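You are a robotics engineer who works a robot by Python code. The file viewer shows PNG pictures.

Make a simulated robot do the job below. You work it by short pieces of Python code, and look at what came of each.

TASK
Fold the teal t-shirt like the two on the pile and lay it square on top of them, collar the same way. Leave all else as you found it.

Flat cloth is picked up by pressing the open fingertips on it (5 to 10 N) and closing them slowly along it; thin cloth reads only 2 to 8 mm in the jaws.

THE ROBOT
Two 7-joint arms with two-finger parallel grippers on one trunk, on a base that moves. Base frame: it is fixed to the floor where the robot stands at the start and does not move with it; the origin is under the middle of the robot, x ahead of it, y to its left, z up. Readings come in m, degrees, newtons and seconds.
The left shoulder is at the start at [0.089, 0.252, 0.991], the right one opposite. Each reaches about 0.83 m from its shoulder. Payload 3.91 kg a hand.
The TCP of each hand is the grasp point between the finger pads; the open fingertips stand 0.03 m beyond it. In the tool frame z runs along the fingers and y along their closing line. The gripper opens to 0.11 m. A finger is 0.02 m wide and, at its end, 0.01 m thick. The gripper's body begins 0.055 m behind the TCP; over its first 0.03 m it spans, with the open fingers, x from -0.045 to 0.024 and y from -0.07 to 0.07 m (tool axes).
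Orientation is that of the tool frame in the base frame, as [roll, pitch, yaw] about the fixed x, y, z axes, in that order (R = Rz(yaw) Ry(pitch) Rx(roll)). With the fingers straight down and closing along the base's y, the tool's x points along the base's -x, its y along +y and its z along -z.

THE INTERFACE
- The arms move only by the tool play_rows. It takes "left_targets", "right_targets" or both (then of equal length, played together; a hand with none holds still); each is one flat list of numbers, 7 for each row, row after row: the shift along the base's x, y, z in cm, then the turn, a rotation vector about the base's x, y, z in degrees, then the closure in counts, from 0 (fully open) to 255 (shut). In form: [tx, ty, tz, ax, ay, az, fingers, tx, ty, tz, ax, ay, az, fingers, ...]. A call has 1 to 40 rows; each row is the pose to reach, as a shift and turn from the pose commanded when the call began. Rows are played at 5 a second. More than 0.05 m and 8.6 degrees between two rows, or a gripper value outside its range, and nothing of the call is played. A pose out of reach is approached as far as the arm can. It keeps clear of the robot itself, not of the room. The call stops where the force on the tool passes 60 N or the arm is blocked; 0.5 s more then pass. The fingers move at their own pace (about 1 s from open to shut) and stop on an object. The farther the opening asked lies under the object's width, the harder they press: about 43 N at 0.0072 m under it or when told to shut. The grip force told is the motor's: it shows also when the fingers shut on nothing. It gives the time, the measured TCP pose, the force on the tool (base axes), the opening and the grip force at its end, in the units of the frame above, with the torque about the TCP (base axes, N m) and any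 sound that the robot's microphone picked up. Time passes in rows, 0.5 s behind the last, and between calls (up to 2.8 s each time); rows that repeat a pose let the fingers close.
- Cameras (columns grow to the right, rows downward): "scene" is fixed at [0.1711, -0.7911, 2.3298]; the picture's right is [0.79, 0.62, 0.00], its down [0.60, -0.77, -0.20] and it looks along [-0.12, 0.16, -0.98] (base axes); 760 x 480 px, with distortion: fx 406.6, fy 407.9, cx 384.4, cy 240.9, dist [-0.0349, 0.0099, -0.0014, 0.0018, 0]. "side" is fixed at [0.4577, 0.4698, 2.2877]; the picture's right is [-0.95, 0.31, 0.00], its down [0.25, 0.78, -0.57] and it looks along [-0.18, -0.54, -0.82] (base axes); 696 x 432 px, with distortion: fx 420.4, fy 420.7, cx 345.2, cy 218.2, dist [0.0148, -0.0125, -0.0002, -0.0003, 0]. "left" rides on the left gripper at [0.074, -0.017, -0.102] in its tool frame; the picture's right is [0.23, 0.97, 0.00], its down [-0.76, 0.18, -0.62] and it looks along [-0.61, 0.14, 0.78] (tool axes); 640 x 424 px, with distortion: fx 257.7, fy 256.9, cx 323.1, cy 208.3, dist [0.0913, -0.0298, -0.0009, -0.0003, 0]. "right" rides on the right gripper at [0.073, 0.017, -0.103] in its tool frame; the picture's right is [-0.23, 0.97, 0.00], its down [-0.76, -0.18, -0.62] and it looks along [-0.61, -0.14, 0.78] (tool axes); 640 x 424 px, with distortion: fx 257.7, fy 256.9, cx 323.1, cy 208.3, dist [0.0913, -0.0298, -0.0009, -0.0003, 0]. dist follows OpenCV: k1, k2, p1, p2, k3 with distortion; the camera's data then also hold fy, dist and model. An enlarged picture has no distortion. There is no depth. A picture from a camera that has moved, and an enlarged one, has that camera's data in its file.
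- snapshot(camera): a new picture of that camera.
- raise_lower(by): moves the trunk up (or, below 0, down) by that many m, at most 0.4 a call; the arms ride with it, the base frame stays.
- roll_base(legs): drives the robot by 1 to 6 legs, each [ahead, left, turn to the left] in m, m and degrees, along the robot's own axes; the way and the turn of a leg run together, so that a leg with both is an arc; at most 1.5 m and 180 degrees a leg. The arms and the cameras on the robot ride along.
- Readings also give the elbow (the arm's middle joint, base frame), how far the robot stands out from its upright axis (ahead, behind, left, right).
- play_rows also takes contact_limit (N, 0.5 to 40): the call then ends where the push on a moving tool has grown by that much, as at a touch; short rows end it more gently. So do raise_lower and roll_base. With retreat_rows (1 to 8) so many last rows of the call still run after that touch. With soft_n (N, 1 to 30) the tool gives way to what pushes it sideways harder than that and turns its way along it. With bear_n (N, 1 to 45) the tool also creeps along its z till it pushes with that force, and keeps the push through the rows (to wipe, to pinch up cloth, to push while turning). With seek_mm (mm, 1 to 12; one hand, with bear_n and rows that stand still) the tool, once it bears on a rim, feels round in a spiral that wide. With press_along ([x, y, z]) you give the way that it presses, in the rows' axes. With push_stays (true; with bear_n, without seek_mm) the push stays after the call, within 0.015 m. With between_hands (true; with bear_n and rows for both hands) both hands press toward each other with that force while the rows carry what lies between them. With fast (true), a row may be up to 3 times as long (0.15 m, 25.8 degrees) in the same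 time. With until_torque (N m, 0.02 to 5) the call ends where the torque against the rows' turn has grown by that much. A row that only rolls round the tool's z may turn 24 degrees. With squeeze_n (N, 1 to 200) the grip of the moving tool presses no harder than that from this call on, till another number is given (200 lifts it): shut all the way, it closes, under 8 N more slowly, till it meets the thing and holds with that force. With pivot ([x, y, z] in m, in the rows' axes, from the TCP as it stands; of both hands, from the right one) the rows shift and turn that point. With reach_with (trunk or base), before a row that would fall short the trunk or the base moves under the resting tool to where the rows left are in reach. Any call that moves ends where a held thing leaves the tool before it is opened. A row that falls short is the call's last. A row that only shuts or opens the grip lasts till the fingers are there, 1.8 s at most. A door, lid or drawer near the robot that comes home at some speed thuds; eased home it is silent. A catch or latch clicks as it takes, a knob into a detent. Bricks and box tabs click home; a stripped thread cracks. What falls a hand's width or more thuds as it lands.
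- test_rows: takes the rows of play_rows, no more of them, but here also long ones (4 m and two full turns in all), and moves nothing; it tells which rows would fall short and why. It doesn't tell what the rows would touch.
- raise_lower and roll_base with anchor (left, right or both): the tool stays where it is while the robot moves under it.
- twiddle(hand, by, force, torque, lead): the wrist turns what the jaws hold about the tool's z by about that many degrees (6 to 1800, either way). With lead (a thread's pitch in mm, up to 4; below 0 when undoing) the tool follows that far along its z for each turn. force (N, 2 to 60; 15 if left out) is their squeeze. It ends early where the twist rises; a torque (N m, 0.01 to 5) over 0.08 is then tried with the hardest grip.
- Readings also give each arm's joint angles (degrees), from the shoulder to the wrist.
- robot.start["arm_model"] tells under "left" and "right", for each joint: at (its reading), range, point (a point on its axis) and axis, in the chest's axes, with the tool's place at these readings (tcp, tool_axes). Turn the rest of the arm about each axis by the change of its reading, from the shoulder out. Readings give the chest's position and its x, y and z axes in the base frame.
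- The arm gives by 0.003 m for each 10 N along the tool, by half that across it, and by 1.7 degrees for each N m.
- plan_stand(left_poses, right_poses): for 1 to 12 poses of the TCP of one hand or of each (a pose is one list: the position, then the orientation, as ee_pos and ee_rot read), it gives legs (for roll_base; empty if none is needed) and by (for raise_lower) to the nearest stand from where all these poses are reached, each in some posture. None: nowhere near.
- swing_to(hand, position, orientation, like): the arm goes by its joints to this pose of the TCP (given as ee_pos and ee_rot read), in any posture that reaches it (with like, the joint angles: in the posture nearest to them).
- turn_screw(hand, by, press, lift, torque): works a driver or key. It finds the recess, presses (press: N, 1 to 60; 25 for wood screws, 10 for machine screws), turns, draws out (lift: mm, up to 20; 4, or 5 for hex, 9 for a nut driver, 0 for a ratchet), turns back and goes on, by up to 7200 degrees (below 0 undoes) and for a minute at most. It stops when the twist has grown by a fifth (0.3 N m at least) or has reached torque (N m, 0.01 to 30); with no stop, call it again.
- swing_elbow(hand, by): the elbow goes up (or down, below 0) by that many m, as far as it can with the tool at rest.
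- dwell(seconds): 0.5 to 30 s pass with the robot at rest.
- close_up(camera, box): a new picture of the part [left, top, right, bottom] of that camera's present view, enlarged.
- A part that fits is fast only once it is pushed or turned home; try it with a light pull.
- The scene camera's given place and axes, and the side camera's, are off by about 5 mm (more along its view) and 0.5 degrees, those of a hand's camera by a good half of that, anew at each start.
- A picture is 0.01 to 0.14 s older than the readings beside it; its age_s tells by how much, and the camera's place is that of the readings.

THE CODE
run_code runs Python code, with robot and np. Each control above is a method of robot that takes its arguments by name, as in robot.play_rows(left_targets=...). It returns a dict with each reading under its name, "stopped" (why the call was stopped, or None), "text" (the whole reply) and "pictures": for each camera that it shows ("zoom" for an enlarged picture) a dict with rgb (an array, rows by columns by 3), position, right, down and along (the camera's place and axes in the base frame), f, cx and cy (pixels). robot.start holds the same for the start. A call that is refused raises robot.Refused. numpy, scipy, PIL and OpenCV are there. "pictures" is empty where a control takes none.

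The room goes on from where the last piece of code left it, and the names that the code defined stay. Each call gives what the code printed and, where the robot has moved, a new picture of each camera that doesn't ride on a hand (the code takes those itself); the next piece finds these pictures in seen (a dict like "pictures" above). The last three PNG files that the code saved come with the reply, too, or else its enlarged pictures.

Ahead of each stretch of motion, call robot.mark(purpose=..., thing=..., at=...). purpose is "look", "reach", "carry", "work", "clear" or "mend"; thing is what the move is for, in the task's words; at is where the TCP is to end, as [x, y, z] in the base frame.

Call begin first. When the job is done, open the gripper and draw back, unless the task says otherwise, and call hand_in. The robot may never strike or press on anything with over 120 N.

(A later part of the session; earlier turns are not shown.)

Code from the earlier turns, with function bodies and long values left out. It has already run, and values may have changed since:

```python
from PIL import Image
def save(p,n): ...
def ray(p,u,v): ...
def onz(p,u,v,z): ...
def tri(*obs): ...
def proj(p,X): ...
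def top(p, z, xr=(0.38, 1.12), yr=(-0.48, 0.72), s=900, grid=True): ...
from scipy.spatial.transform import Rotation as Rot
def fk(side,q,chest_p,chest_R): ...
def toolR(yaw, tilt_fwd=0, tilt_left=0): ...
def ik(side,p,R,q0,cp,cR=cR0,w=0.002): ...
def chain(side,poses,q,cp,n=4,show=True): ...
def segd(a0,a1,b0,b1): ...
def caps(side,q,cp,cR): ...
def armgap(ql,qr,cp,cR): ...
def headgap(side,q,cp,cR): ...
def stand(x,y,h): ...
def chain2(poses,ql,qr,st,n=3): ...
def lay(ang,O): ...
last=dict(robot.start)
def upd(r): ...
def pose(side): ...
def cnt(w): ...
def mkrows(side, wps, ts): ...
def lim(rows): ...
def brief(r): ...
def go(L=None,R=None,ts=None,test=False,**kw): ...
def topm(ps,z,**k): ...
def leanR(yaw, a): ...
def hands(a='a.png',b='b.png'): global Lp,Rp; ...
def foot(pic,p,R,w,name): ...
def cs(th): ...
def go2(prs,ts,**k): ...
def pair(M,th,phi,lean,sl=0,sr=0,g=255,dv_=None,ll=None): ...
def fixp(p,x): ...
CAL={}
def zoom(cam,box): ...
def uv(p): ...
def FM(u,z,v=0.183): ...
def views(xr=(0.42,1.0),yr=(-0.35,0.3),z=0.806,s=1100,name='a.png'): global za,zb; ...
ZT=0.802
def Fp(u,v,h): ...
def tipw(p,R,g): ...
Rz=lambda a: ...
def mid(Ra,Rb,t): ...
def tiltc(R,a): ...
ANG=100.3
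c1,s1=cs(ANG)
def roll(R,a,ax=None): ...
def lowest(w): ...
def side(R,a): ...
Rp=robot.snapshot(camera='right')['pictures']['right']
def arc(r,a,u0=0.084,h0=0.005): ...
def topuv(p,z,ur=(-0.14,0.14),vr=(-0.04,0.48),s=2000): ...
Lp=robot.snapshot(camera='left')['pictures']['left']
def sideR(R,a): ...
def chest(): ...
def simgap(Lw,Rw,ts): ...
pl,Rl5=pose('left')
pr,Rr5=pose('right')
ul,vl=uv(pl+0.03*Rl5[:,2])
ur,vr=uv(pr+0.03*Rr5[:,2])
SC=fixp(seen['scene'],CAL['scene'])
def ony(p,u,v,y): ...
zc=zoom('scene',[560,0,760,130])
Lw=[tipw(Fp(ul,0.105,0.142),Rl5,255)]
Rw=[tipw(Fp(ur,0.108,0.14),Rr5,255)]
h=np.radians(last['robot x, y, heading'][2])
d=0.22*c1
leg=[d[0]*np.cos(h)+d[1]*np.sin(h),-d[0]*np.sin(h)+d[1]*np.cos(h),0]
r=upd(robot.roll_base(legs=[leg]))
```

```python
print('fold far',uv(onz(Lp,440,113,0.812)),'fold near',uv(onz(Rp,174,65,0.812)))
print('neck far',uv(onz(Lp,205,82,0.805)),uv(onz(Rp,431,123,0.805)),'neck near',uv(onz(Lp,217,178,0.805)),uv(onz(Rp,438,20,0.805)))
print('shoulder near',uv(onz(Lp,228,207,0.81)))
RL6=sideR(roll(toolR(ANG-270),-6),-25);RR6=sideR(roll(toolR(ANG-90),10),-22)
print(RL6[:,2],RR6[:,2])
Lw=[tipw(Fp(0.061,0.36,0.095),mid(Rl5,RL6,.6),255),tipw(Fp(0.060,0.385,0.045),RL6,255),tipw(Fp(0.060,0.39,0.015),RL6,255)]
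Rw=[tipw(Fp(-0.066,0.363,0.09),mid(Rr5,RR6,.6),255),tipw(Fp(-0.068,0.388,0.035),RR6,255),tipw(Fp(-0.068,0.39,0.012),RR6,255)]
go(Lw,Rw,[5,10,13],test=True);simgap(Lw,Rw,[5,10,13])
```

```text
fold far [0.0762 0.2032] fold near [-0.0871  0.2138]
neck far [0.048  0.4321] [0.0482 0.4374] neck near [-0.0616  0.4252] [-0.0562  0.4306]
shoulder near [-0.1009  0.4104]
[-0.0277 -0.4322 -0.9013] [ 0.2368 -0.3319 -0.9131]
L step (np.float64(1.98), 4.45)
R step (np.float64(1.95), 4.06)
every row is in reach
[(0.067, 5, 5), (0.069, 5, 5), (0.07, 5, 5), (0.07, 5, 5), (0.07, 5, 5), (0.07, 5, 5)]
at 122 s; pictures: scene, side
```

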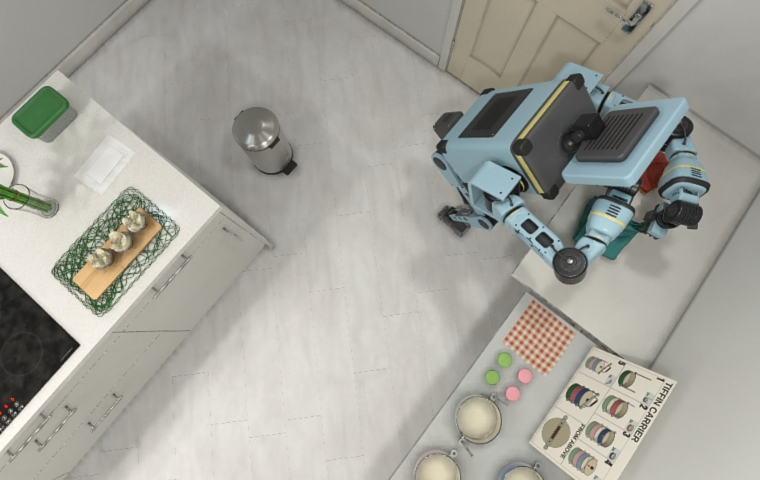

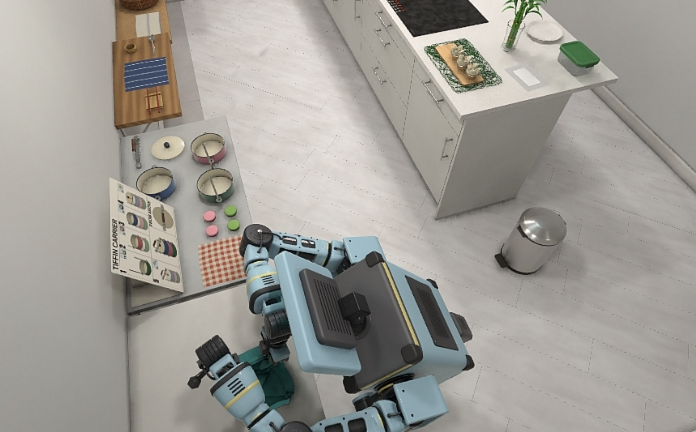

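```python
Lw=[tipw(Fp(0.061,0.358,0.095),mid(Rl5,RL6,.6),255),tipw(Fp(0.060,0.386,0.036),RL6,255)]
Rw=[tipw(Fp(-0.066,0.356,0.088),mid(Rr5,RR6,.6),255),tipw(Fp(-0.068,0.379,0.028),RR6,255)]
r=go(Lw,Rw,[5,11])
hands('b.png','c.png')
zs=zoom('side',[215,335,315,428]);zc=zoom('scene',[575,190,665,275])
def stack(ims):
    o=Image.new('RGB',(max(i.width for i in ims),sum(i.height for i in ims)));y=0
    for i in ims:o.paste(i,(0,y));y+=i.height
    return o
def row(ims):
    o=Image.new('RGB',(sum(i.width for i in ims),max(i.height for i in ims)));x=0
    for i in ims:o.paste(i,(x,0));x+=i.width
    return o
row([topuv(p,0.812,vr=(0.17,0.47),s=1700) for p in(zs,zc)]).save('a.png')
```

```text
L step (np.float64(1.94), 4.45)
R step (np.float64(1.85), 4.06)
stopped: None t 124.5
left [0.6688, 0.1375, 0.8654] [155.2, 5.6, 7.9] F [0.1, 0.2, -0.6] w 0.0028 g 43.0 q [122.7, 36.4, -78.4, 99.2, 102.0, -78.2, -107.9]
right [0.5343, 0.1031, 0.8569] [-157.8, 9.2, -165.8] F [0.3, 0.5, 0.1] w 0.0029 g 22.1 q [143.2, -6.9, -97.8, 100.1, -83.5, 100.0, -88.8]
   left joints allow a turn about the tool's z of: [60.0, -310.0]
   right joints allow a turn about the tool's z of: [260.0, -80.0]
   trunk travel left (down, up): [-0.251, 0.263]
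   robot x, y, heading: [0.1334, 0.0525, -0.6]
   chest position: [0.2036, 0.0525, 1.0064]
at 124 s; pictures: scene, side, b.png, c.png, a.png
```

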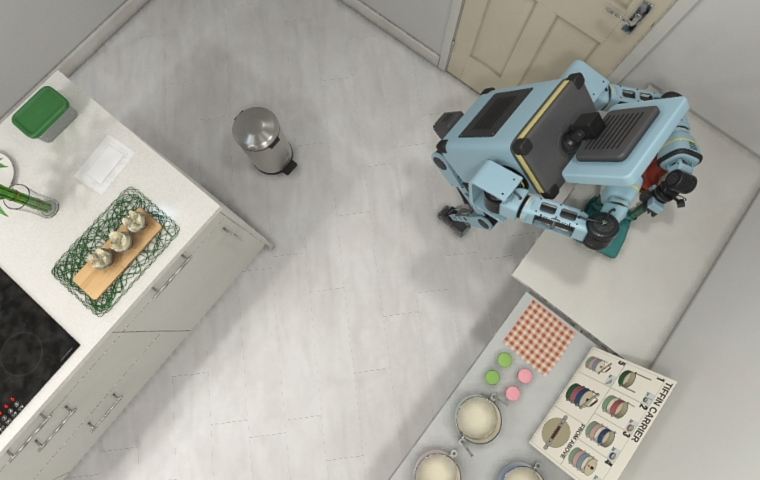

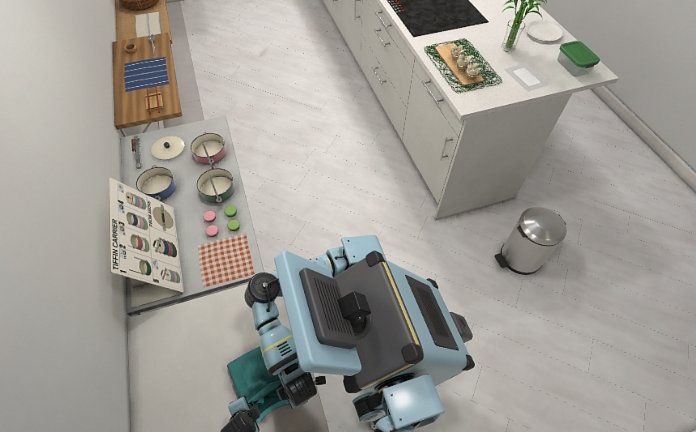

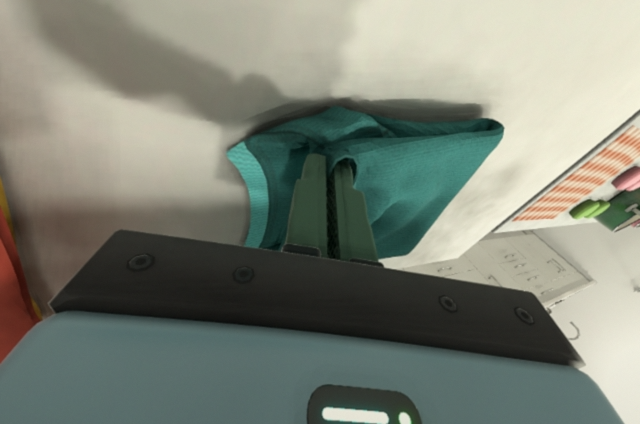

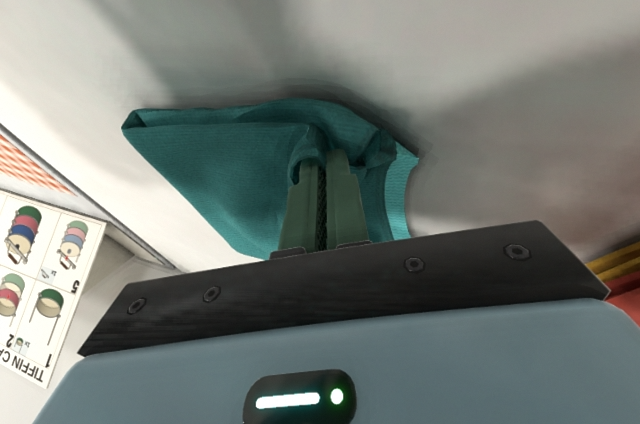

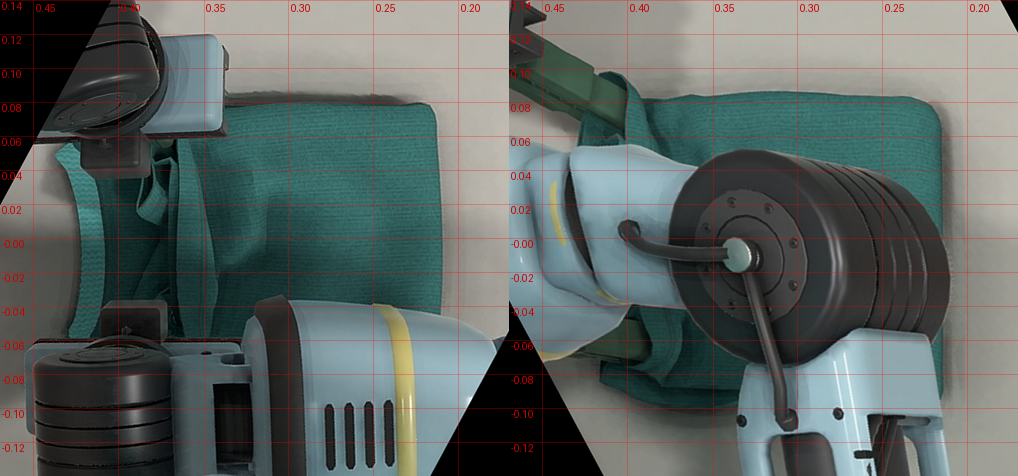

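```python
RL7=sideR(roll(toolR(ANG-270),-6),-36);RR7=sideR(roll(toolR(ANG-90),10),-32);wq=cnt(0.012)
Lw=[tipw(Fp(0.060,0.396,0.018),RL7,255),tipw(Fp(0.060,0.400,0.018),RL7,wq),tipw(Fp(0.060,0.425,0.032),RL7,wq),tipw(Fp(0.060,0.435,0.075),RL6,wq)]
Rw=[tipw(Fp(-0.068,0.390,0.015),RR7,255),tipw(Fp(-0.068,0.394,0.015),RR7,wq),tipw(Fp(-0.068,0.419,0.029),RR7,wq),tipw(Fp(-0.068,0.425,0.072),RR6,wq)]
ts=[4,7,11,15]
print([lowest(w) for w in Lw],[lowest(w) for w in Rw])
go(Lw,Rw,ts,test=True)
```

```text
[0.043, 0.043, 0.057, 0.12] [0.045, 0.045, 0.059, 0.12]
L step (np.float64(1.55), 3.89)
R step (np.float64(1.53), 3.47)
right hand would fall short: row 2, 3, 4, 5, 6, 7, 8, 9, 10, 11, 12, 13, 14, 15 (row 2: the arm would meet the robot's body; short by 0.004 m and 2.0 degrees; the last pose is in reach with the trunk moved by 0.1 m; with reach_with the robot looks for a place from which the rows are in reach)
at 124 s; pictures: scene, side
```

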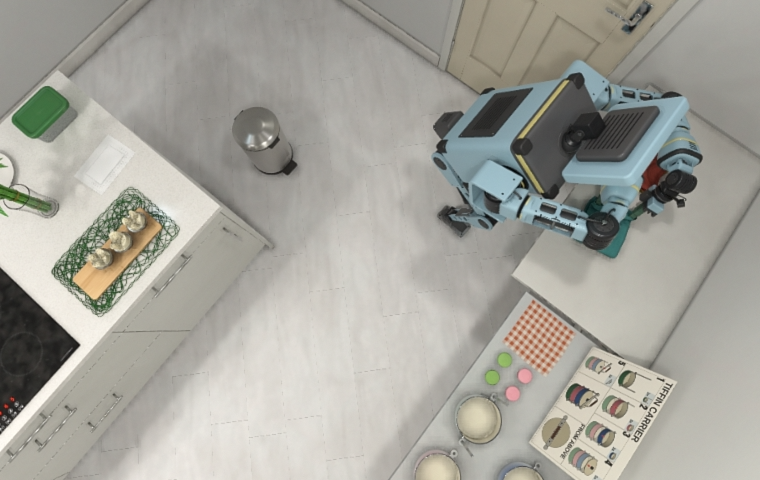

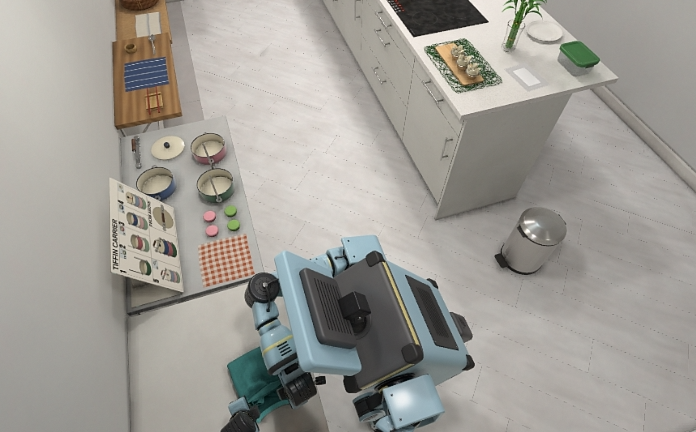

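```python
for ro,le in((0,-28),(-3,-24),(0,-20)):
    RL7=sideR(roll(toolR(ANG-270),ro-15),-36);RR7=sideR(roll(toolR(ANG-90),ro),le)
    RL8=sideR(roll(toolR(ANG-270),ro-15),-22);RR8=sideR(roll(toolR(ANG-90),ro),-12)
    Lw=[tipw(Fp(0.060,0.396,0.018),RL7,255),tipw(Fp(0.060,0.400,0.018),RL7,wq),tipw(Fp(0.060,0.425,0.032),RL7,wq),tipw(Fp(0.060,0.43,0.075),RL8,wq)]
    Rw=[tipw(Fp(-0.068,0.390,0.015),RR7,255),tipw(Fp(-0.068,0.394,0.015),RR7,wq),tipw(Fp(-0.068,0.419,0.029),mid(RR7,RR8,.3),wq),tipw(Fp(-0.068,0.425,0.072),RR8,wq)]
    print(ro,le);go(Lw,Rw,ts,test=True);simgap(Lw,Rw,ts)
```

```text
0 -28
L step (np.float64(1.56), 4.95)
R step (np.float64(1.5), 4.02)
right hand would fall short: row 5, 6, 7, 8, 9, 10, 11, 12 (row 5: the arm would meet the robot's body; short by 0.003 m and 1.0 degrees; another posture of the arm reaches the last pose; with reach_with the robot looks for a place from which the rows are in reach)
[(0.07, 5, 5), (0.068, 5, 4), (0.068, 5, 4), (0.068, 5, 4), (0.068, 5, 4), (0.068, 5, 4), (0.068, 5, 4)]
-3 -24
L step (np.float64(1.56), 5.65)
R step (np.float64(1.49), 4.52)
right hand would fall short: row 10, 11 (row 10: the arm would meet the robot's body; short by 0.008 m and 1.0 degrees; another posture of the arm reaches the last pose; with reach_with the robot looks for a place from which the rows are in reach)
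[(0.07, 5, 5), (0.066, 5, 4), (0.066, 5, 4), (0.066, 5, 4), (0.066, 5, 4), (0.066, 5, 4), (0.067, 5, 4)]
0 -20
L step (np.float64(1.56), 4.95)
R step (np.float64(1.47), 3.49)
every row is in reach
[(0.07, 5, 5), (0.068, 5, 4), (0.068, 5, 4), (0.068, 5, 4), (0.067, 5, 4), (0.068, 5, 4), (0.068, 5, 4)]
at 124 s; pictures: scene, side
```

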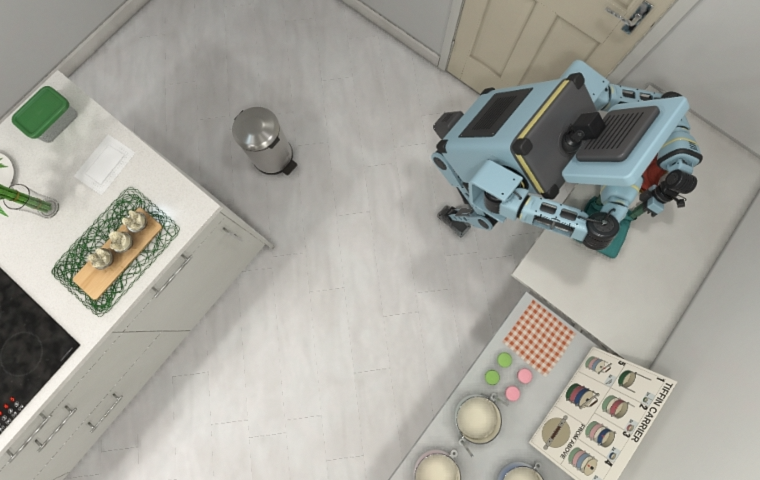

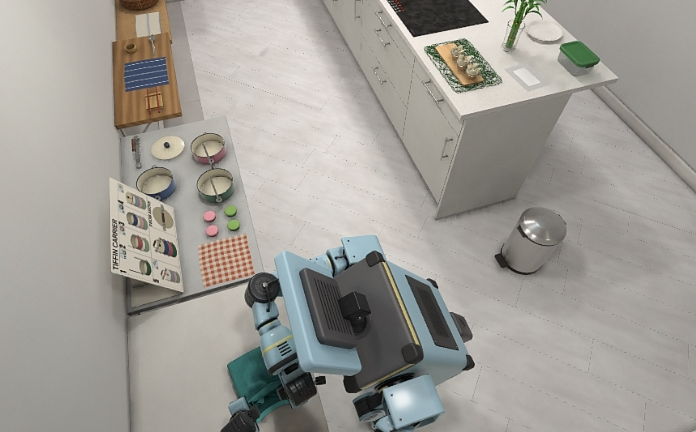

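```python
r=go(Lw[:1],Rw[:1],[4])
robot.mark(purpose='clear',thing='teal t-shirt hem',at=Lw[-1][0].tolist())
r=go(Lw[1:],Rw[1:],[3,7,11])
hands('b.png','c.png')
zs=zoom('side',[215,335,315,428]);zc=zoom('scene',[575,190,665,275])
row([topuv(p,0.812,vr=(0.17,0.47),s=1700) for p in(zs,zc)]).save('a.png')
```

```text
L step (np.float64(0.89), 4.95)
R step (np.float64(0.57), 3.49)
stopped: None t 125.6
left [0.6673, 0.1506, 0.8445] [142.7, 11.9, 1.1] F [0.2, -0.9, 0.1] w 0.0028 g 43.2 q [113.6, 40.3, -73.1, 95.5, 111.3, -74.5, -122.7]
right [0.5367, 0.1148, 0.847] [-159.8, 0.1, -169.7] F [0.5, -0.2, 0.0] w 0.0029 g 22.1 q [139.2, -8.3, -97.0, 91.6, -78.1, 101.1, -92.8]
   left joints allow a turn about the tool's z of: [50.0, -320.0]
   right joints allow a turn about the tool's z of: [110.0, -80.0]
   trunk travel left (down, up): [-0.251, 0.263]
   robot x, y, heading: [0.1334, 0.0526, -0.6]
   chest position: [0.2035, 0.0527, 1.0064]
L step (np.float64(1.56), 4.81)
R step (np.float64(1.47), 1.87)
stopped: None t 128.6
left [0.6638, 0.1791, 0.9046] [157.6, 13.9, 4.9] F [-0.4, 0.3, 0.5] w 0.0117 g 0.1 q [127.0, 38.3, -77.0, 92.9, 113.8, -89.6, -114.1]
right [0.5343, 0.1445, 0.9019] [-168.1, 0.0, -169.9] F [-0.9, 0.3, 0.9] w 0.0115 g 0.0 q [142.7, -8.3, -89.1, 88.4, -74.7, 101.0, -94.2]
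   left joints allow a turn about the tool's z of: [60.0, -310.0]
   right joints allow a turn about the tool's z of: [210.0, -80.0]
   trunk travel left (down, up): [-0.251, 0.263]
   robot x, y, heading: [0.1334, 0.0526, -0.6]
   chest position: [0.2044, 0.0537, 1.0031]
at 129 s; pictures: scene, side, b.png, c.png, a.png
```

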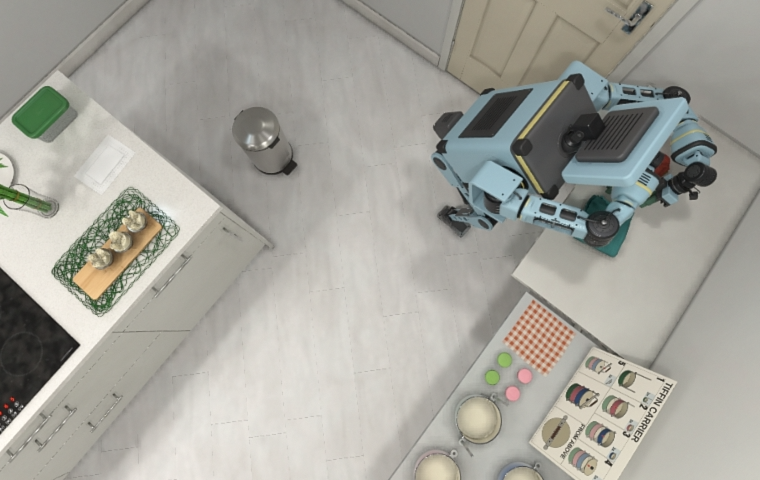

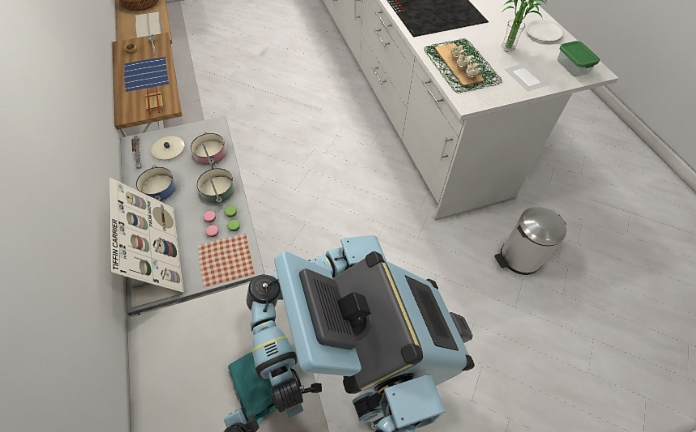

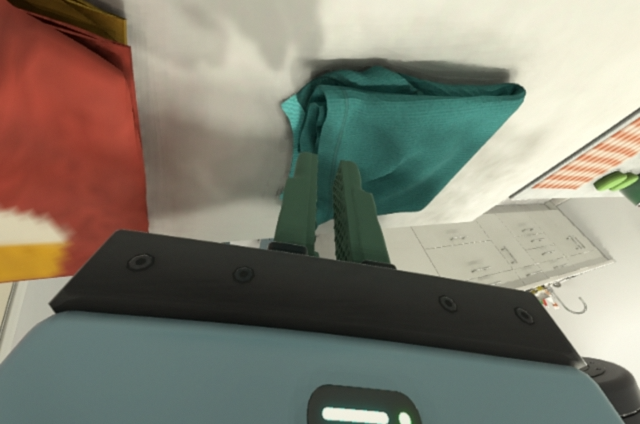

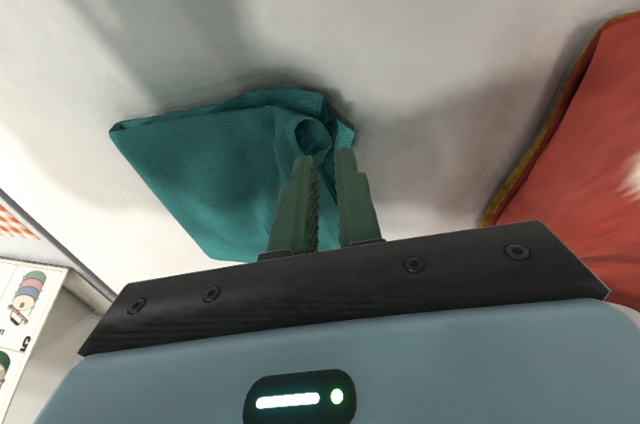

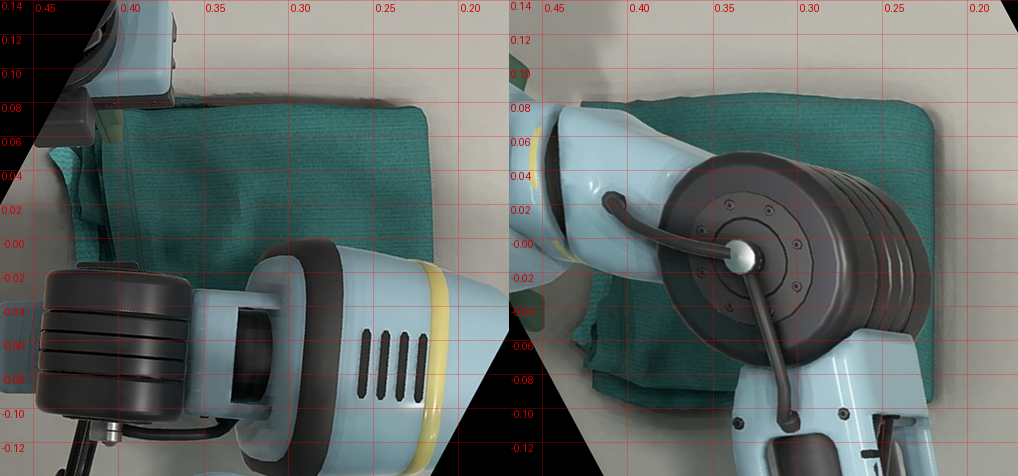

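```python
PY=0.349
def endR(side,lean,out=10,yaw=90):
    # closing along x, cameras outward, fingers leaning to +x and a little toward each other
    R=toolR(yaw-180 if side=='left' else yaw)
    R=Rot.from_euler('x',-out if side=='left' else out,degrees=True).as_matrix()@R
    return Rot.from_euler('y',-lean,degrees=True).as_matrix()@R
print(endR('left',40)[:,2],endR('left',40)[:,0],endR('right',40)[:,2],endR('right',40)[:,0])
def runposes(prs,ql,qr,st,n=4):
    cp,cR=st;qs={'left':np.array(ql,float),'right':np.array(qr,float)}
    for pr_ in prs:
        out=''
        for sd_,(p,R,_) in zip(('left','right'),pr_):
            q=qs[sd_];pp,RR_,_=fk(sd_,q,cp,cR);rv=Rot.from_matrix(R@RR_.T).as_rotvec()
            for k in range(1,n+1):
                q,e,a,P=ik(sd_,pp+(np.array(p)-pp)*k/n,Rot.from_rotvec(rv*k/n).as_matrix()@RR_,q,cp,cR)
            qs[sd_]=q;out+=' %s q%s e%.3f/%.0f elb%s hd%.2f|'%(sd_[0],np.round(q).astype(int).tolist(),e,a,np.round(P[3],2).tolist(),headgap(sd_,q,cp,cR))
        print(out,'gap %.3f'%armgap(qs['left'],qs['right'],cp,cR)[0])
    return qs['left'],qs['right']
def pp_(x,z,lean,hw=0.062,g=255,y=PY): return (tipw((x,y+hw,z),endR('left',lean),g),tipw((x,y-hw,z),endR('right',lean),g))
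for b in((0.13,0.05,30),(0.13,0.02,35),(0.10,0.05,25),(0.14,0.0,40)):
    print(b)
    runposes([pp_(0.745,1.04,45),pp_(0.62,0.96,42),pp_(0.49,0.86,42),pp_(0.45,0.89,42)],[143,20,-85,70,90,-95,-80],[147,20,-81,110,-85,90,-130],stand(*b))
```

```text
[ 0.633  -0.1736 -0.7544] [ 0.1116  0.9848 -0.133 ] [ 0.633   0.1736 -0.7544] [ 0.1116 -0.9848 -0.133 ]
(0.13, 0.05, 30)
 l q[135, 15, -66, 67, 80, -72, -72] e0.000/0 elb[0.33, 0.53, 1.05] hd0.13| r q[170, 17, -115, 91, -95, 76, -172] e0.002/1 elb[0.58, -0.06, 1.21] hd0.08| gap 0.073
 l q[125, 36, -66, 105, 78, -74, -55] e0.000/0 elb[0.24, 0.61, 1.0] hd0.16| r q[154, 15, -95, 110, -105, 97, -152] e0.000/0 elb[0.61, -0.03, 1.14] hd0.09| gap 0.073
 l q[112, 58, -68, 135, 69, -65, -45] e0.000/0 elb[0.11, 0.64, 0.96] hd0.17| r q[152, -3, -101, 120, -103, 98, -123] e0.000/0 elb[0.57, 0.07, 1.13] hd0.06| gap 0.073
 l q[116, 64, -64, 141, 76, -67, -45] e0.000/0 elb[0.08, 0.65, 0.97] hd0.15| r q[156, -7, -95, 119, -97, 101, -121] e0.000/0 elb[0.54, 0.08, 1.15] hd0.04| gap 0.073
(0.13, 0.02, 35)
 l q[136, 7, -65, 54, 84, -71, -82] e0.000/0 elb[0.31, 0.48, 1.06] hd0.11| r q[170, 18, -116, 90, -95, 78, -172] e0.001/0 elb[0.59, -0.06, 1.21] hd0.09| gap 0.073
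 l q[124, 30, -65, 97, 79, -73, -63] e0.000/0 elb[0.22, 0.57, 1.0] hd0.16| r q[154, 17, -97, 108, -105, 98, -151] e0.000/0 elb[0.62, -0.02, 1.14] hd0.10| gap 0.073
 l q[112, 53, -67, 128, 72, -64, -54] e0.000/0 elb[0.09, 0.61, 0.95] hd0.17| r q[152, -1, -103, 117, -102, 98, -123] e0.000/0 elb[0.57, 0.07, 1.13] hd0.06| gap 0.073
 l q[115, 59, -64, 134, 79, -66, -53] e0.000/0 elb[0.06, 0.61, 0.97] hd0.17| r q[156, -6, -97, 116, -96, 101, -121] e0.000/0 elb[0.54, 0.08, 1.15] hd0.04| gap 0.073
(0.1, 0.05, 25)
 l q[135, 18, -66, 65, 80, -72, -73] e0.000/0 elb[0.33, 0.52, 1.05] hd0.13| r q[170, 9, -119, 84, -94, 68, -172] e0.009/5 elb[0.52, -0.06, 1.21] hd0.06| gap 0.073
 l q[125, 39, -65, 103, 77, -74, -55] e0.000/0 elb[0.24, 0.61, 1.0] hd0.17| r q[153, 11, -96, 102, -107, 92, -159] e0.000/0 elb[0.57, -0.04, 1.14] hd0.09| gap 0.073
 l q[112, 62, -68, 134, 69, -65, -44] e0.000/0 elb[0.12, 0.65, 0.96] hd0.17| r q[150, -3, -101, 115, -108, 95, -131] e0.000/0 elb[0.54, 0.03, 1.12] hd0.07| gap 0.073
 l q[115, 67, -64, 140, 76, -67, -44] e0.000/0 elb[0.08, 0.65, 0.98] hd0.16| r q[154, -7, -96, 116, -101, 99, -129] e0.000/0 elb[0.52, 0.05, 1.14] hd0.05| gap 0.073
(0.14, 0.0, 40)
 l q[138, 0, -66, 43, 88, -69, -90] e0.000/0 elb[0.31, 0.44, 1.07] hd0.10| r q[160, 25, -101, 92, -106, 93, -172] e0.000/0 elb[0.64, -0.05, 1.16] hd0.12| gap 0.073
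 l q[125, 25, -65, 91, 81, -72, -69] e0.000/0 elb[0.21, 0.54, 1.0] hd0.16| r q[155, 19, -98, 109, -103, 99, -148] e0.000/0 elb[0.64, -0.01, 1.15] hd0.10| gap 0.073
 l q[112, 48, -67, 122, 75, -64, -61] e0.000/0 elb[0.08, 0.58, 0.94] hd0.17| r q[153, 0, -104, 117, -100, 99, -120] e0.000/0 elb[0.58, 0.08, 1.13] hd0.07| gap 0.073
 l q[114, 55, -65, 128, 81, -66, -60] e0.000/0 elb[0.04, 0.58, 0.96] hd0.17| r q[156, -5, -99, 115, -94, 102, -118] e0.000/0 elb[0.55, 0.09, 1.15] hd0.04| gap 0.073
at 129 s; pictures: none, as the robot has not moved
```

```python
RL9=sideR(toolR(ANG-270),3);RR9=sideR(roll(toolR(ANG-90),12),3);w9=cnt(0.034)
tL9=Fp(0.056,0.229,0.006);tR9=Fp(-0.072,0.228,0.007)
Lw=[tipw(Fp(0.058,0.33,0.075),mid(pose('left')[1],RL9,.55),w9),tipw(tL9+[0,0,0.04],RL9,w9)]
Rw=[tipw(Fp(-0.07,0.33,0.075),mid(pose('right')[1],RR9,.55),w9),tipw(tR9+[0,0,0.04],RR9,w9)]
go(Lw+[tipw(tL9,RL9,w9)],Rw+[tipw(tR9,RR9,w9)],[5,11,14],test=True);simgap(Lw,Rw,[5,11])
```

```text
L step (np.float64(2.83), 4.14)
R step (np.float64(2.61), 2.75)
every row is in reach
[(0.066, 5, 5), (0.065, 5, 5), (0.065, 5, 5), (0.064, 5, 5), (0.063, 5, 5)]
at 129 s; pictures: scene, side
```

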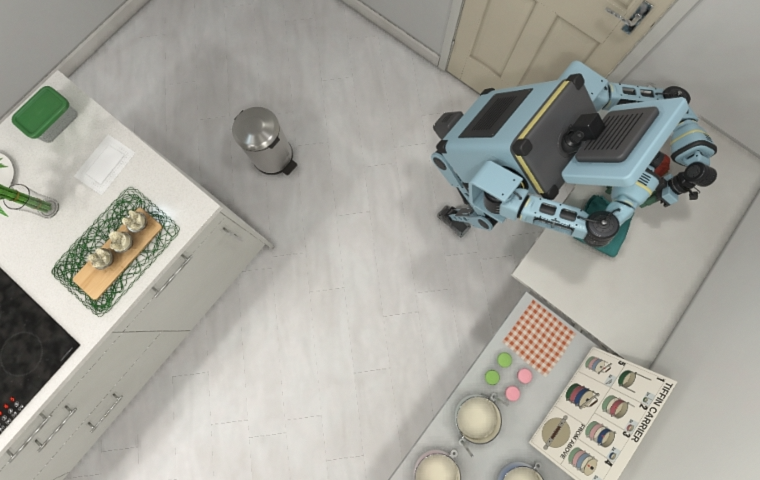

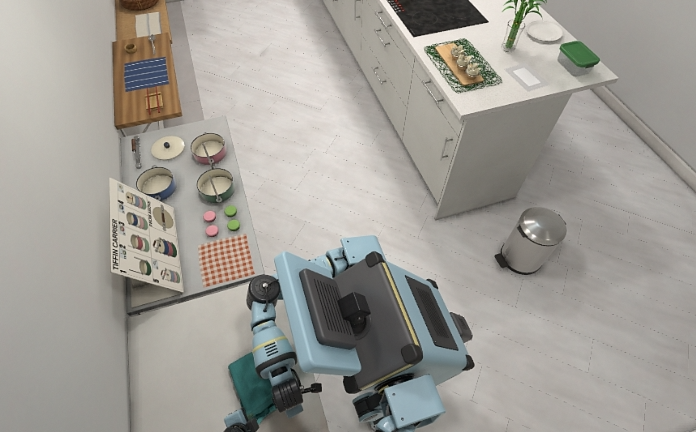

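```python
robot.mark(purpose='reach',thing='folded teal t-shirt',at=tipw(tL9,RL9,0)[0].tolist())
r=go(Lw,Rw,[5,11])
hands('b.png','c.png')
foot(Lp,tipw(tL9+[0,0,0.008],RL9,0)[0],RL9,0.034,'a1.png');foot(Rp,tipw(tR9+[0,0,0.008],RR9,0)[0],RR9,0.034,'a2.png')
row([Image.open('a1.png'),Image.open('a2.png')]).save('a.png')
zs=zoom('side',[215,335,315,428]);save(zs,'c.png')
row([Image.fromarray(Lp['rgb']),Image.fromarray(Rp['rgb'])]).save('b.png')
```

```text
L step (np.float64(2.83), 4.14)
R step (np.float64(2.61), 2.75)
stopped: None t 131.2
left [0.6927, -0.0345, 0.8769] [-177.3, 0.1, 10.0] F [-0.5, 0.3, -0.7] w 0.0335 g 0.1 q [135.4, -7.8, -90.6, 57.7, 98.2, -96.0, -103.6]
right [0.5585, -0.0581, 0.8772] [177.0, 12.1, -170.4] F [-0.6, 0.5, -0.2] w 0.0338 g 0.1 q [136.7, 37.5, -87.1, 128.0, -89.1, 87.2, -99.7]
   left joints allow a turn about the tool's z of: [60.0, -270.0]
   right joints allow a turn about the tool's z of: [270.0, -70.0]
   trunk travel left (down, up): [-0.251, 0.263]
   robot x, y, heading: [0.1334, 0.0526, -0.6]
   chest position: [0.2044, 0.0537, 1.0034]
at 131 s; pictures: scene, side, a.png, c.png, b.png
```

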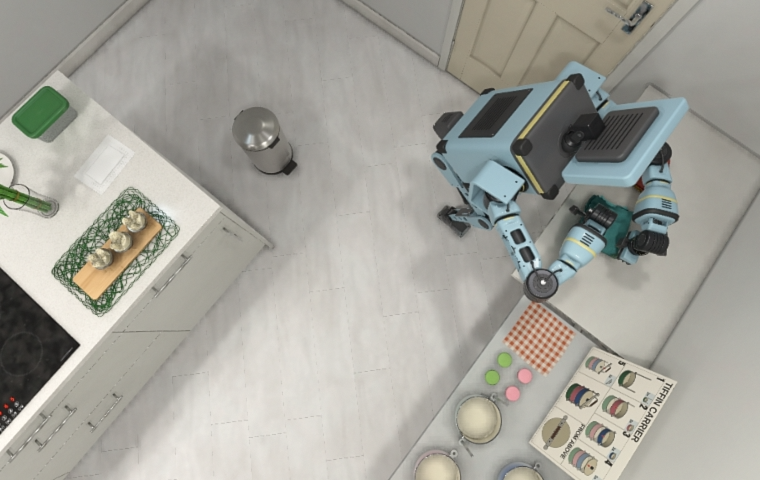

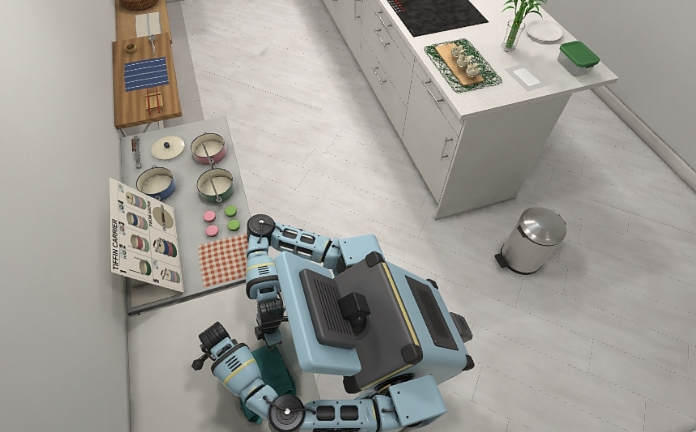

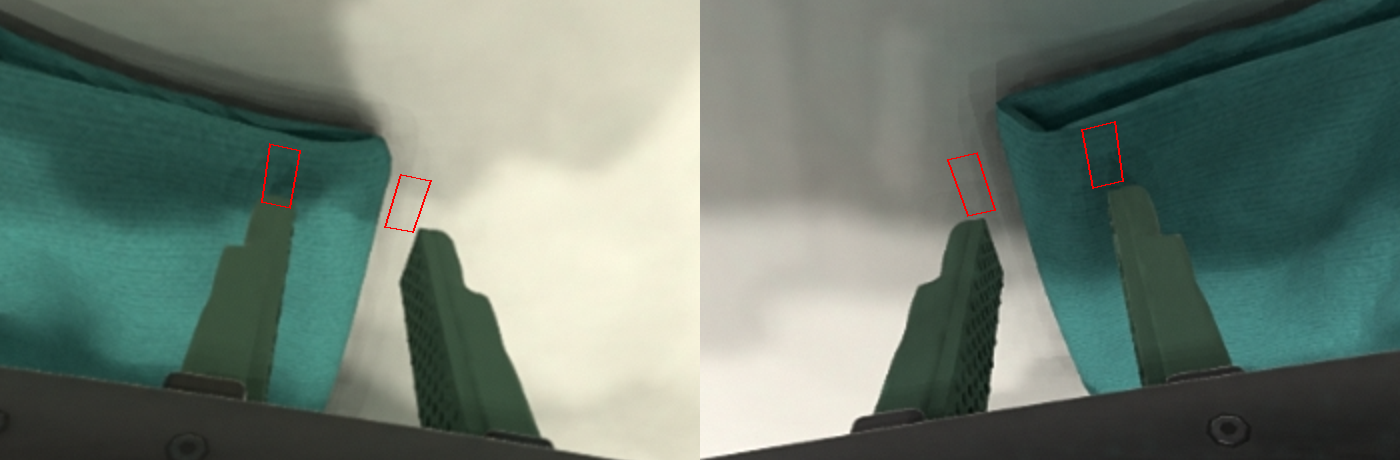

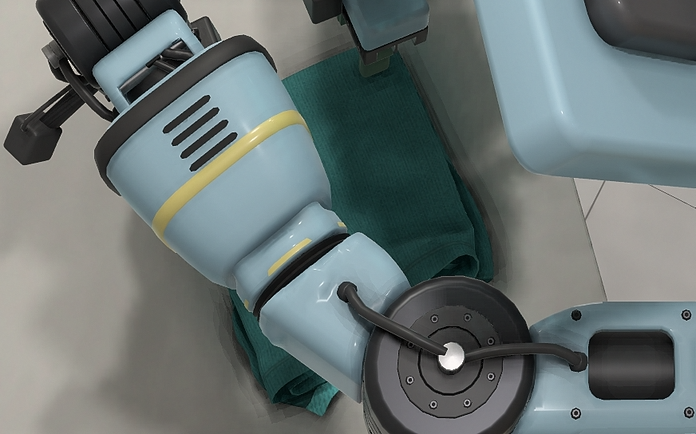

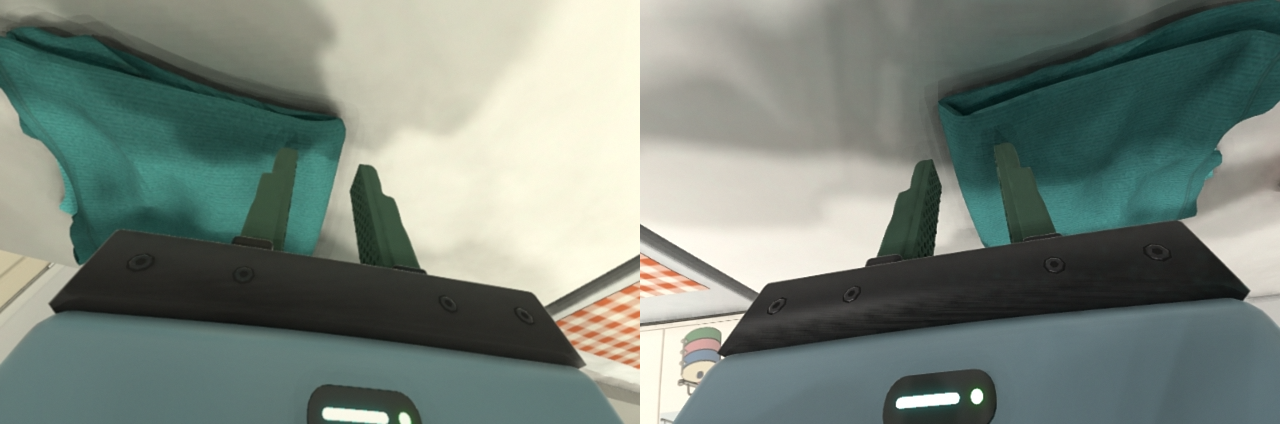

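```python
tL9=Fp(0.056,0.230,0.008);tR9=Fp(-0.072,0.232,0.009)
r=go([tipw(tL9,RL9,w9)]*2,[tipw(tR9,RR9,w9)]*2,[4,8],bear_n=7,press_along=[0,0,-1])
pl,Rl=pose('left');pr,Rr=pose('right')
if last['left_contact_force'][2]>3.5 and last['right_contact_force'][2]>3.5:
    r=go([(pl+0.010*c1,Rl,255)]*2,[(pr+0.010*c1,Rr,255)]*2,[8,10],bear_n=7,press_along=[0,0,-1])
zl3=zoom('left',[200,60,460,230]);save(zl3,'a.png')
zr3=zoom('right',[200,60,460,230]);save(zr3,'b.png')
```

```text
L step (np.float64(1.27), 0.15)
R step (np.float64(1.27), 0.05)
stopped: None t 133.1
left [0.6904, -0.033, 0.8357] [-176.7, -0.1, 10.6] F [0.0, -1.6, 7.1] w 0.0335 g 0.0 q [131.4, -7.2, -91.9, 59.7, 95.1, -93.7, -101.8]
right [0.5583, -0.0552, 0.8363] [176.5, 12.1, -170.2] F [-0.9, -1.3, 7.5] w 0.0338 g 0.0 q [131.8, 37.3, -90.1, 128.9, -95.8, 84.5, -98.7]
   left joints allow a turn about the tool's z of: [70.0, -270.0]
   right joints allow a turn about the tool's z of: [270.0, -70.0]
   trunk travel left (down, up): [-0.251, 0.263]
   robot x, y, heading: [0.1334, 0.0525, -0.6]
   chest position: [0.2038, 0.051, 1.0049]
L step (np.float64(0.18), 0.0)
R step (np.float64(0.18), 0.0)
stopped: None t 144.8
left [0.6884, -0.0244, 0.84] [-177.0, -0.2, 10.5] F [0.4, -1.8, 6.1] w 0.0069 g 15.2 q [131.5, -5.0, -91.5, 63.0, 94.9, -93.6, -100.7]
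right [0.557, -0.0464, 0.8386] [176.9, 12.0, -170.1] F [0.7, -2.2, 6.1] w 0.0073 g 23.4 q [131.9, 35.3, -89.9, 128.3, -95.7, 85.2, -97.3]
   left joints allow a turn about the tool's z of: [70.0, -270.0]
   right joints allow a turn about the tool's z of: [270.0, -70.0]
   trunk travel left (down, up): [-0.251, 0.263]
   robot x, y, heading: [0.1334, 0.0525, -0.6]
   chest position: [0.2038, 0.0509, 1.005]
at 145 s; pictures: scene, side, a.png, b.png
```

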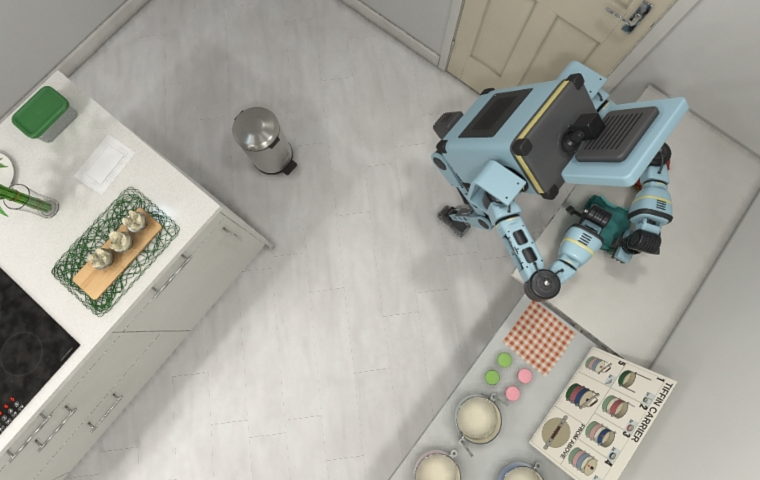

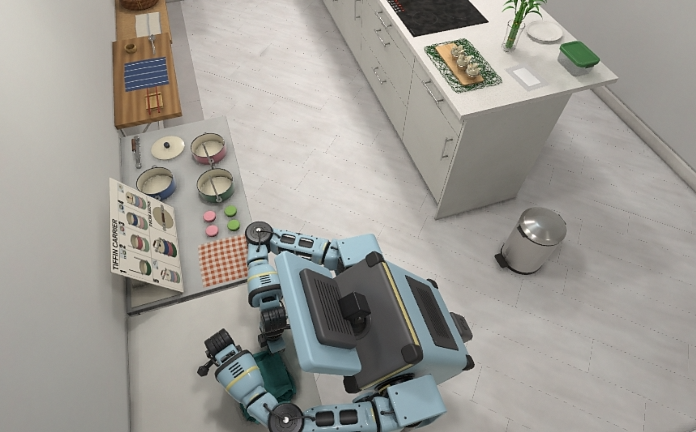

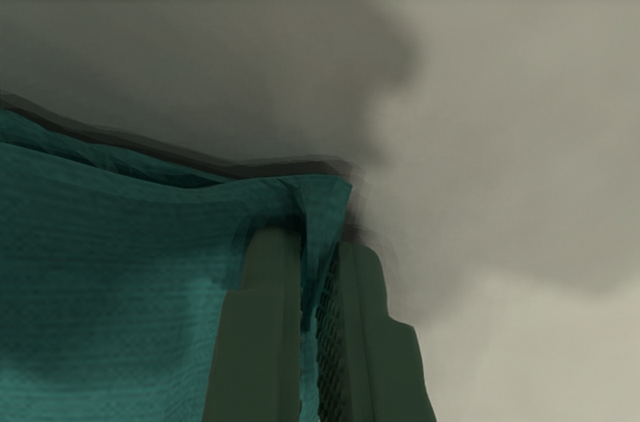

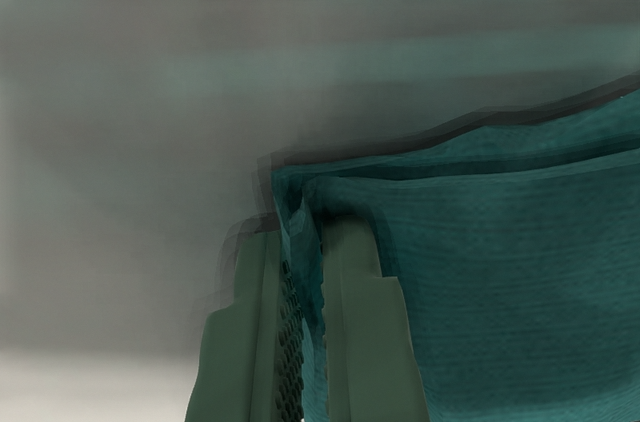

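```python
pl,Rl=pose('left');pr,Rr=pose('right')
tl=pl+0.03*Rl[:,2];tr=pr+0.03*Rr[:,2];HW=np.linalg.norm(tl-tr)/2;print(tl,tr,HW)
def carry(M,az,lean,g=255,ol=2,orr=13,yr=90):
    # az: azimuth of the trailing direction (0 = +x); left hand on its left
    Z=Rz(az);e=Z@np.array([0,1,0.])
    return (tipw(np.array(M)+HW*e,Z@endR('left',lean,ol),g),tipw(np.array(M)-HW*e,Z@endR('right',lean,orr,yr),g))
GOAL=(0.14,0.0,38.0);bx,by,bh=last['robot x, y, heading'];dh=GOAL[2]-bh
far=np.array([0.745,PY,1.062]);Mnow=Rz(-dh)@(far-[GOAL[0],GOAL[1],0])+[bx,by,0];print(Mnow,dh)
path=[carry((0.627,-0.012,0.885),-76,3),carry((0.67,-0.005,0.99),-63,20),carry((0.755,-0.025,1.05),-48,38,yr=86),carry(Mnow,-dh,48,yr=82)]
ts=[5,11,17,22]
go2(path,ts,test=True);simgap([p[0] for p in path],[p[1] for p in path],ts)
runposes([carry(far,0,48,yr=82),carry((0.62,PY,0.95),0,45),carry((0.49,PY,0.86),0,42),carry((0.45,PY,0.89),0,42)],[138,0,-66,43,88,-69,-90],[160,25,-101,92,-106,93,-165],stand(*GOAL))
```

```text
[ 0.6882 -0.0228  0.81  ] [ 0.5629 -0.0437  0.8093] 0.06354579305447511
[ 0.824  -0.0522  1.062 ] 38.6
L step (np.float64(2.13), 4.16)
R step (np.float64(2.13), 4.08)
every row is in reach
[(0.063, 5, 5), (0.066, 5, 5), (0.069, 5, 5), (0.07, 5, 5), (0.069, 5, 5), (0.065, 5, 5), (0.063, 5, 5), (0.063, 5, 5), (0.064, 5, 5), (0.062, 5, 5), (0.061, 5, 5)]
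 l q[137, 4, -63, 55, 74, -71, -79] e0.000/0 elb[0.31, 0.45, 1.07] hd0.11| r q[157, 24, -94, 92, -111, 94, -167] e0.000/0 elb[0.64, -0.06, 1.15] hd0.11| gap 0.061
 l q[123, 28, -66, 100, 69, -73, -59] e0.000/0 elb[0.21, 0.55, 0.99] hd0.16| r q[154, 18, -99, 112, -109, 98, -146] e0.000/0 elb[0.64, -0.02, 1.14] hd0.10| gap 0.067
 l q[115, 50, -70, 128, 66, -69, -50] e0.000/0 elb[0.09, 0.58, 0.95] hd0.17| r q[152, 0, -103, 118, -104, 98, -120] e0.000/0 elb[0.58, 0.07, 1.13] hd0.07| gap 0.067
 l q[118, 56, -68, 134, 72, -70, -50] e0.000/0 elb[0.06, 0.59, 0.97] hd0.16| r q[155, -5, -98, 117, -97, 101, -119] e0.000/0 elb[0.55, 0.08, 1.15] hd0.04| gap 0.067
at 145 s; pictures: scene, side
```

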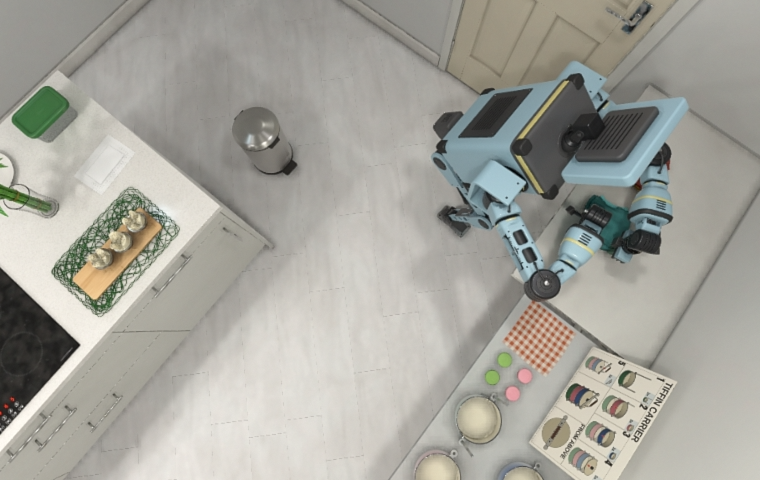

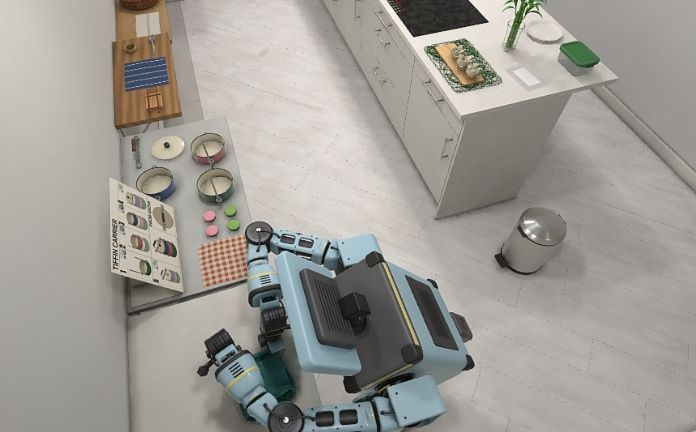

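```python
robot.mark(purpose='carry',thing='folded teal t-shirt',at=[0.47,PY+0.064,0.88])
r=go2(path,ts)
hands('b.png','c.png')
row([Image.fromarray(Lp['rgb']),Image.fromarray(Rp['rgb'])]).save('b.png')
zs=zoom('side',[125,290,255,410]);zc=zoom('scene',[600,215,740,335]);save(zs,'a.png');save(zc,'c.png')
```

```text
L step (np.float64(2.13), 4.16)
R step (np.float64(2.13), 4.08)
stopped: None t 149.7
left [0.8457, 0.0122, 1.0766] [132.1, 1.3, 49.5] F [0.8, -0.8, 0.2] w 0.0038 g 43.3 q [141.1, 7.4, -75.1, 56.8, 84.6, -64.9, -76.8]
right [0.7652, -0.0927, 1.0759] [-132.6, 14.4, -124.7] F [0.7, -0.1, -0.2] w 0.0066 g 20.4 q [154.6, 24.1, -92.4, 91.8, -113.0, 95.5, -166.8]
   left joints allow a turn about the tool's z of: [90.0, -250.0]
   right joints allow a turn about the tool's z of: [350.0, -10.0]
   trunk travel left (down, up): [-0.251, 0.263]
   robot x, y, heading: [0.1334, 0.0526, -0.6]
   chest position: [0.2055, 0.0533, 1.0057]
at 151 s; pictures: scene, side, b.png, a.png, c.png
```

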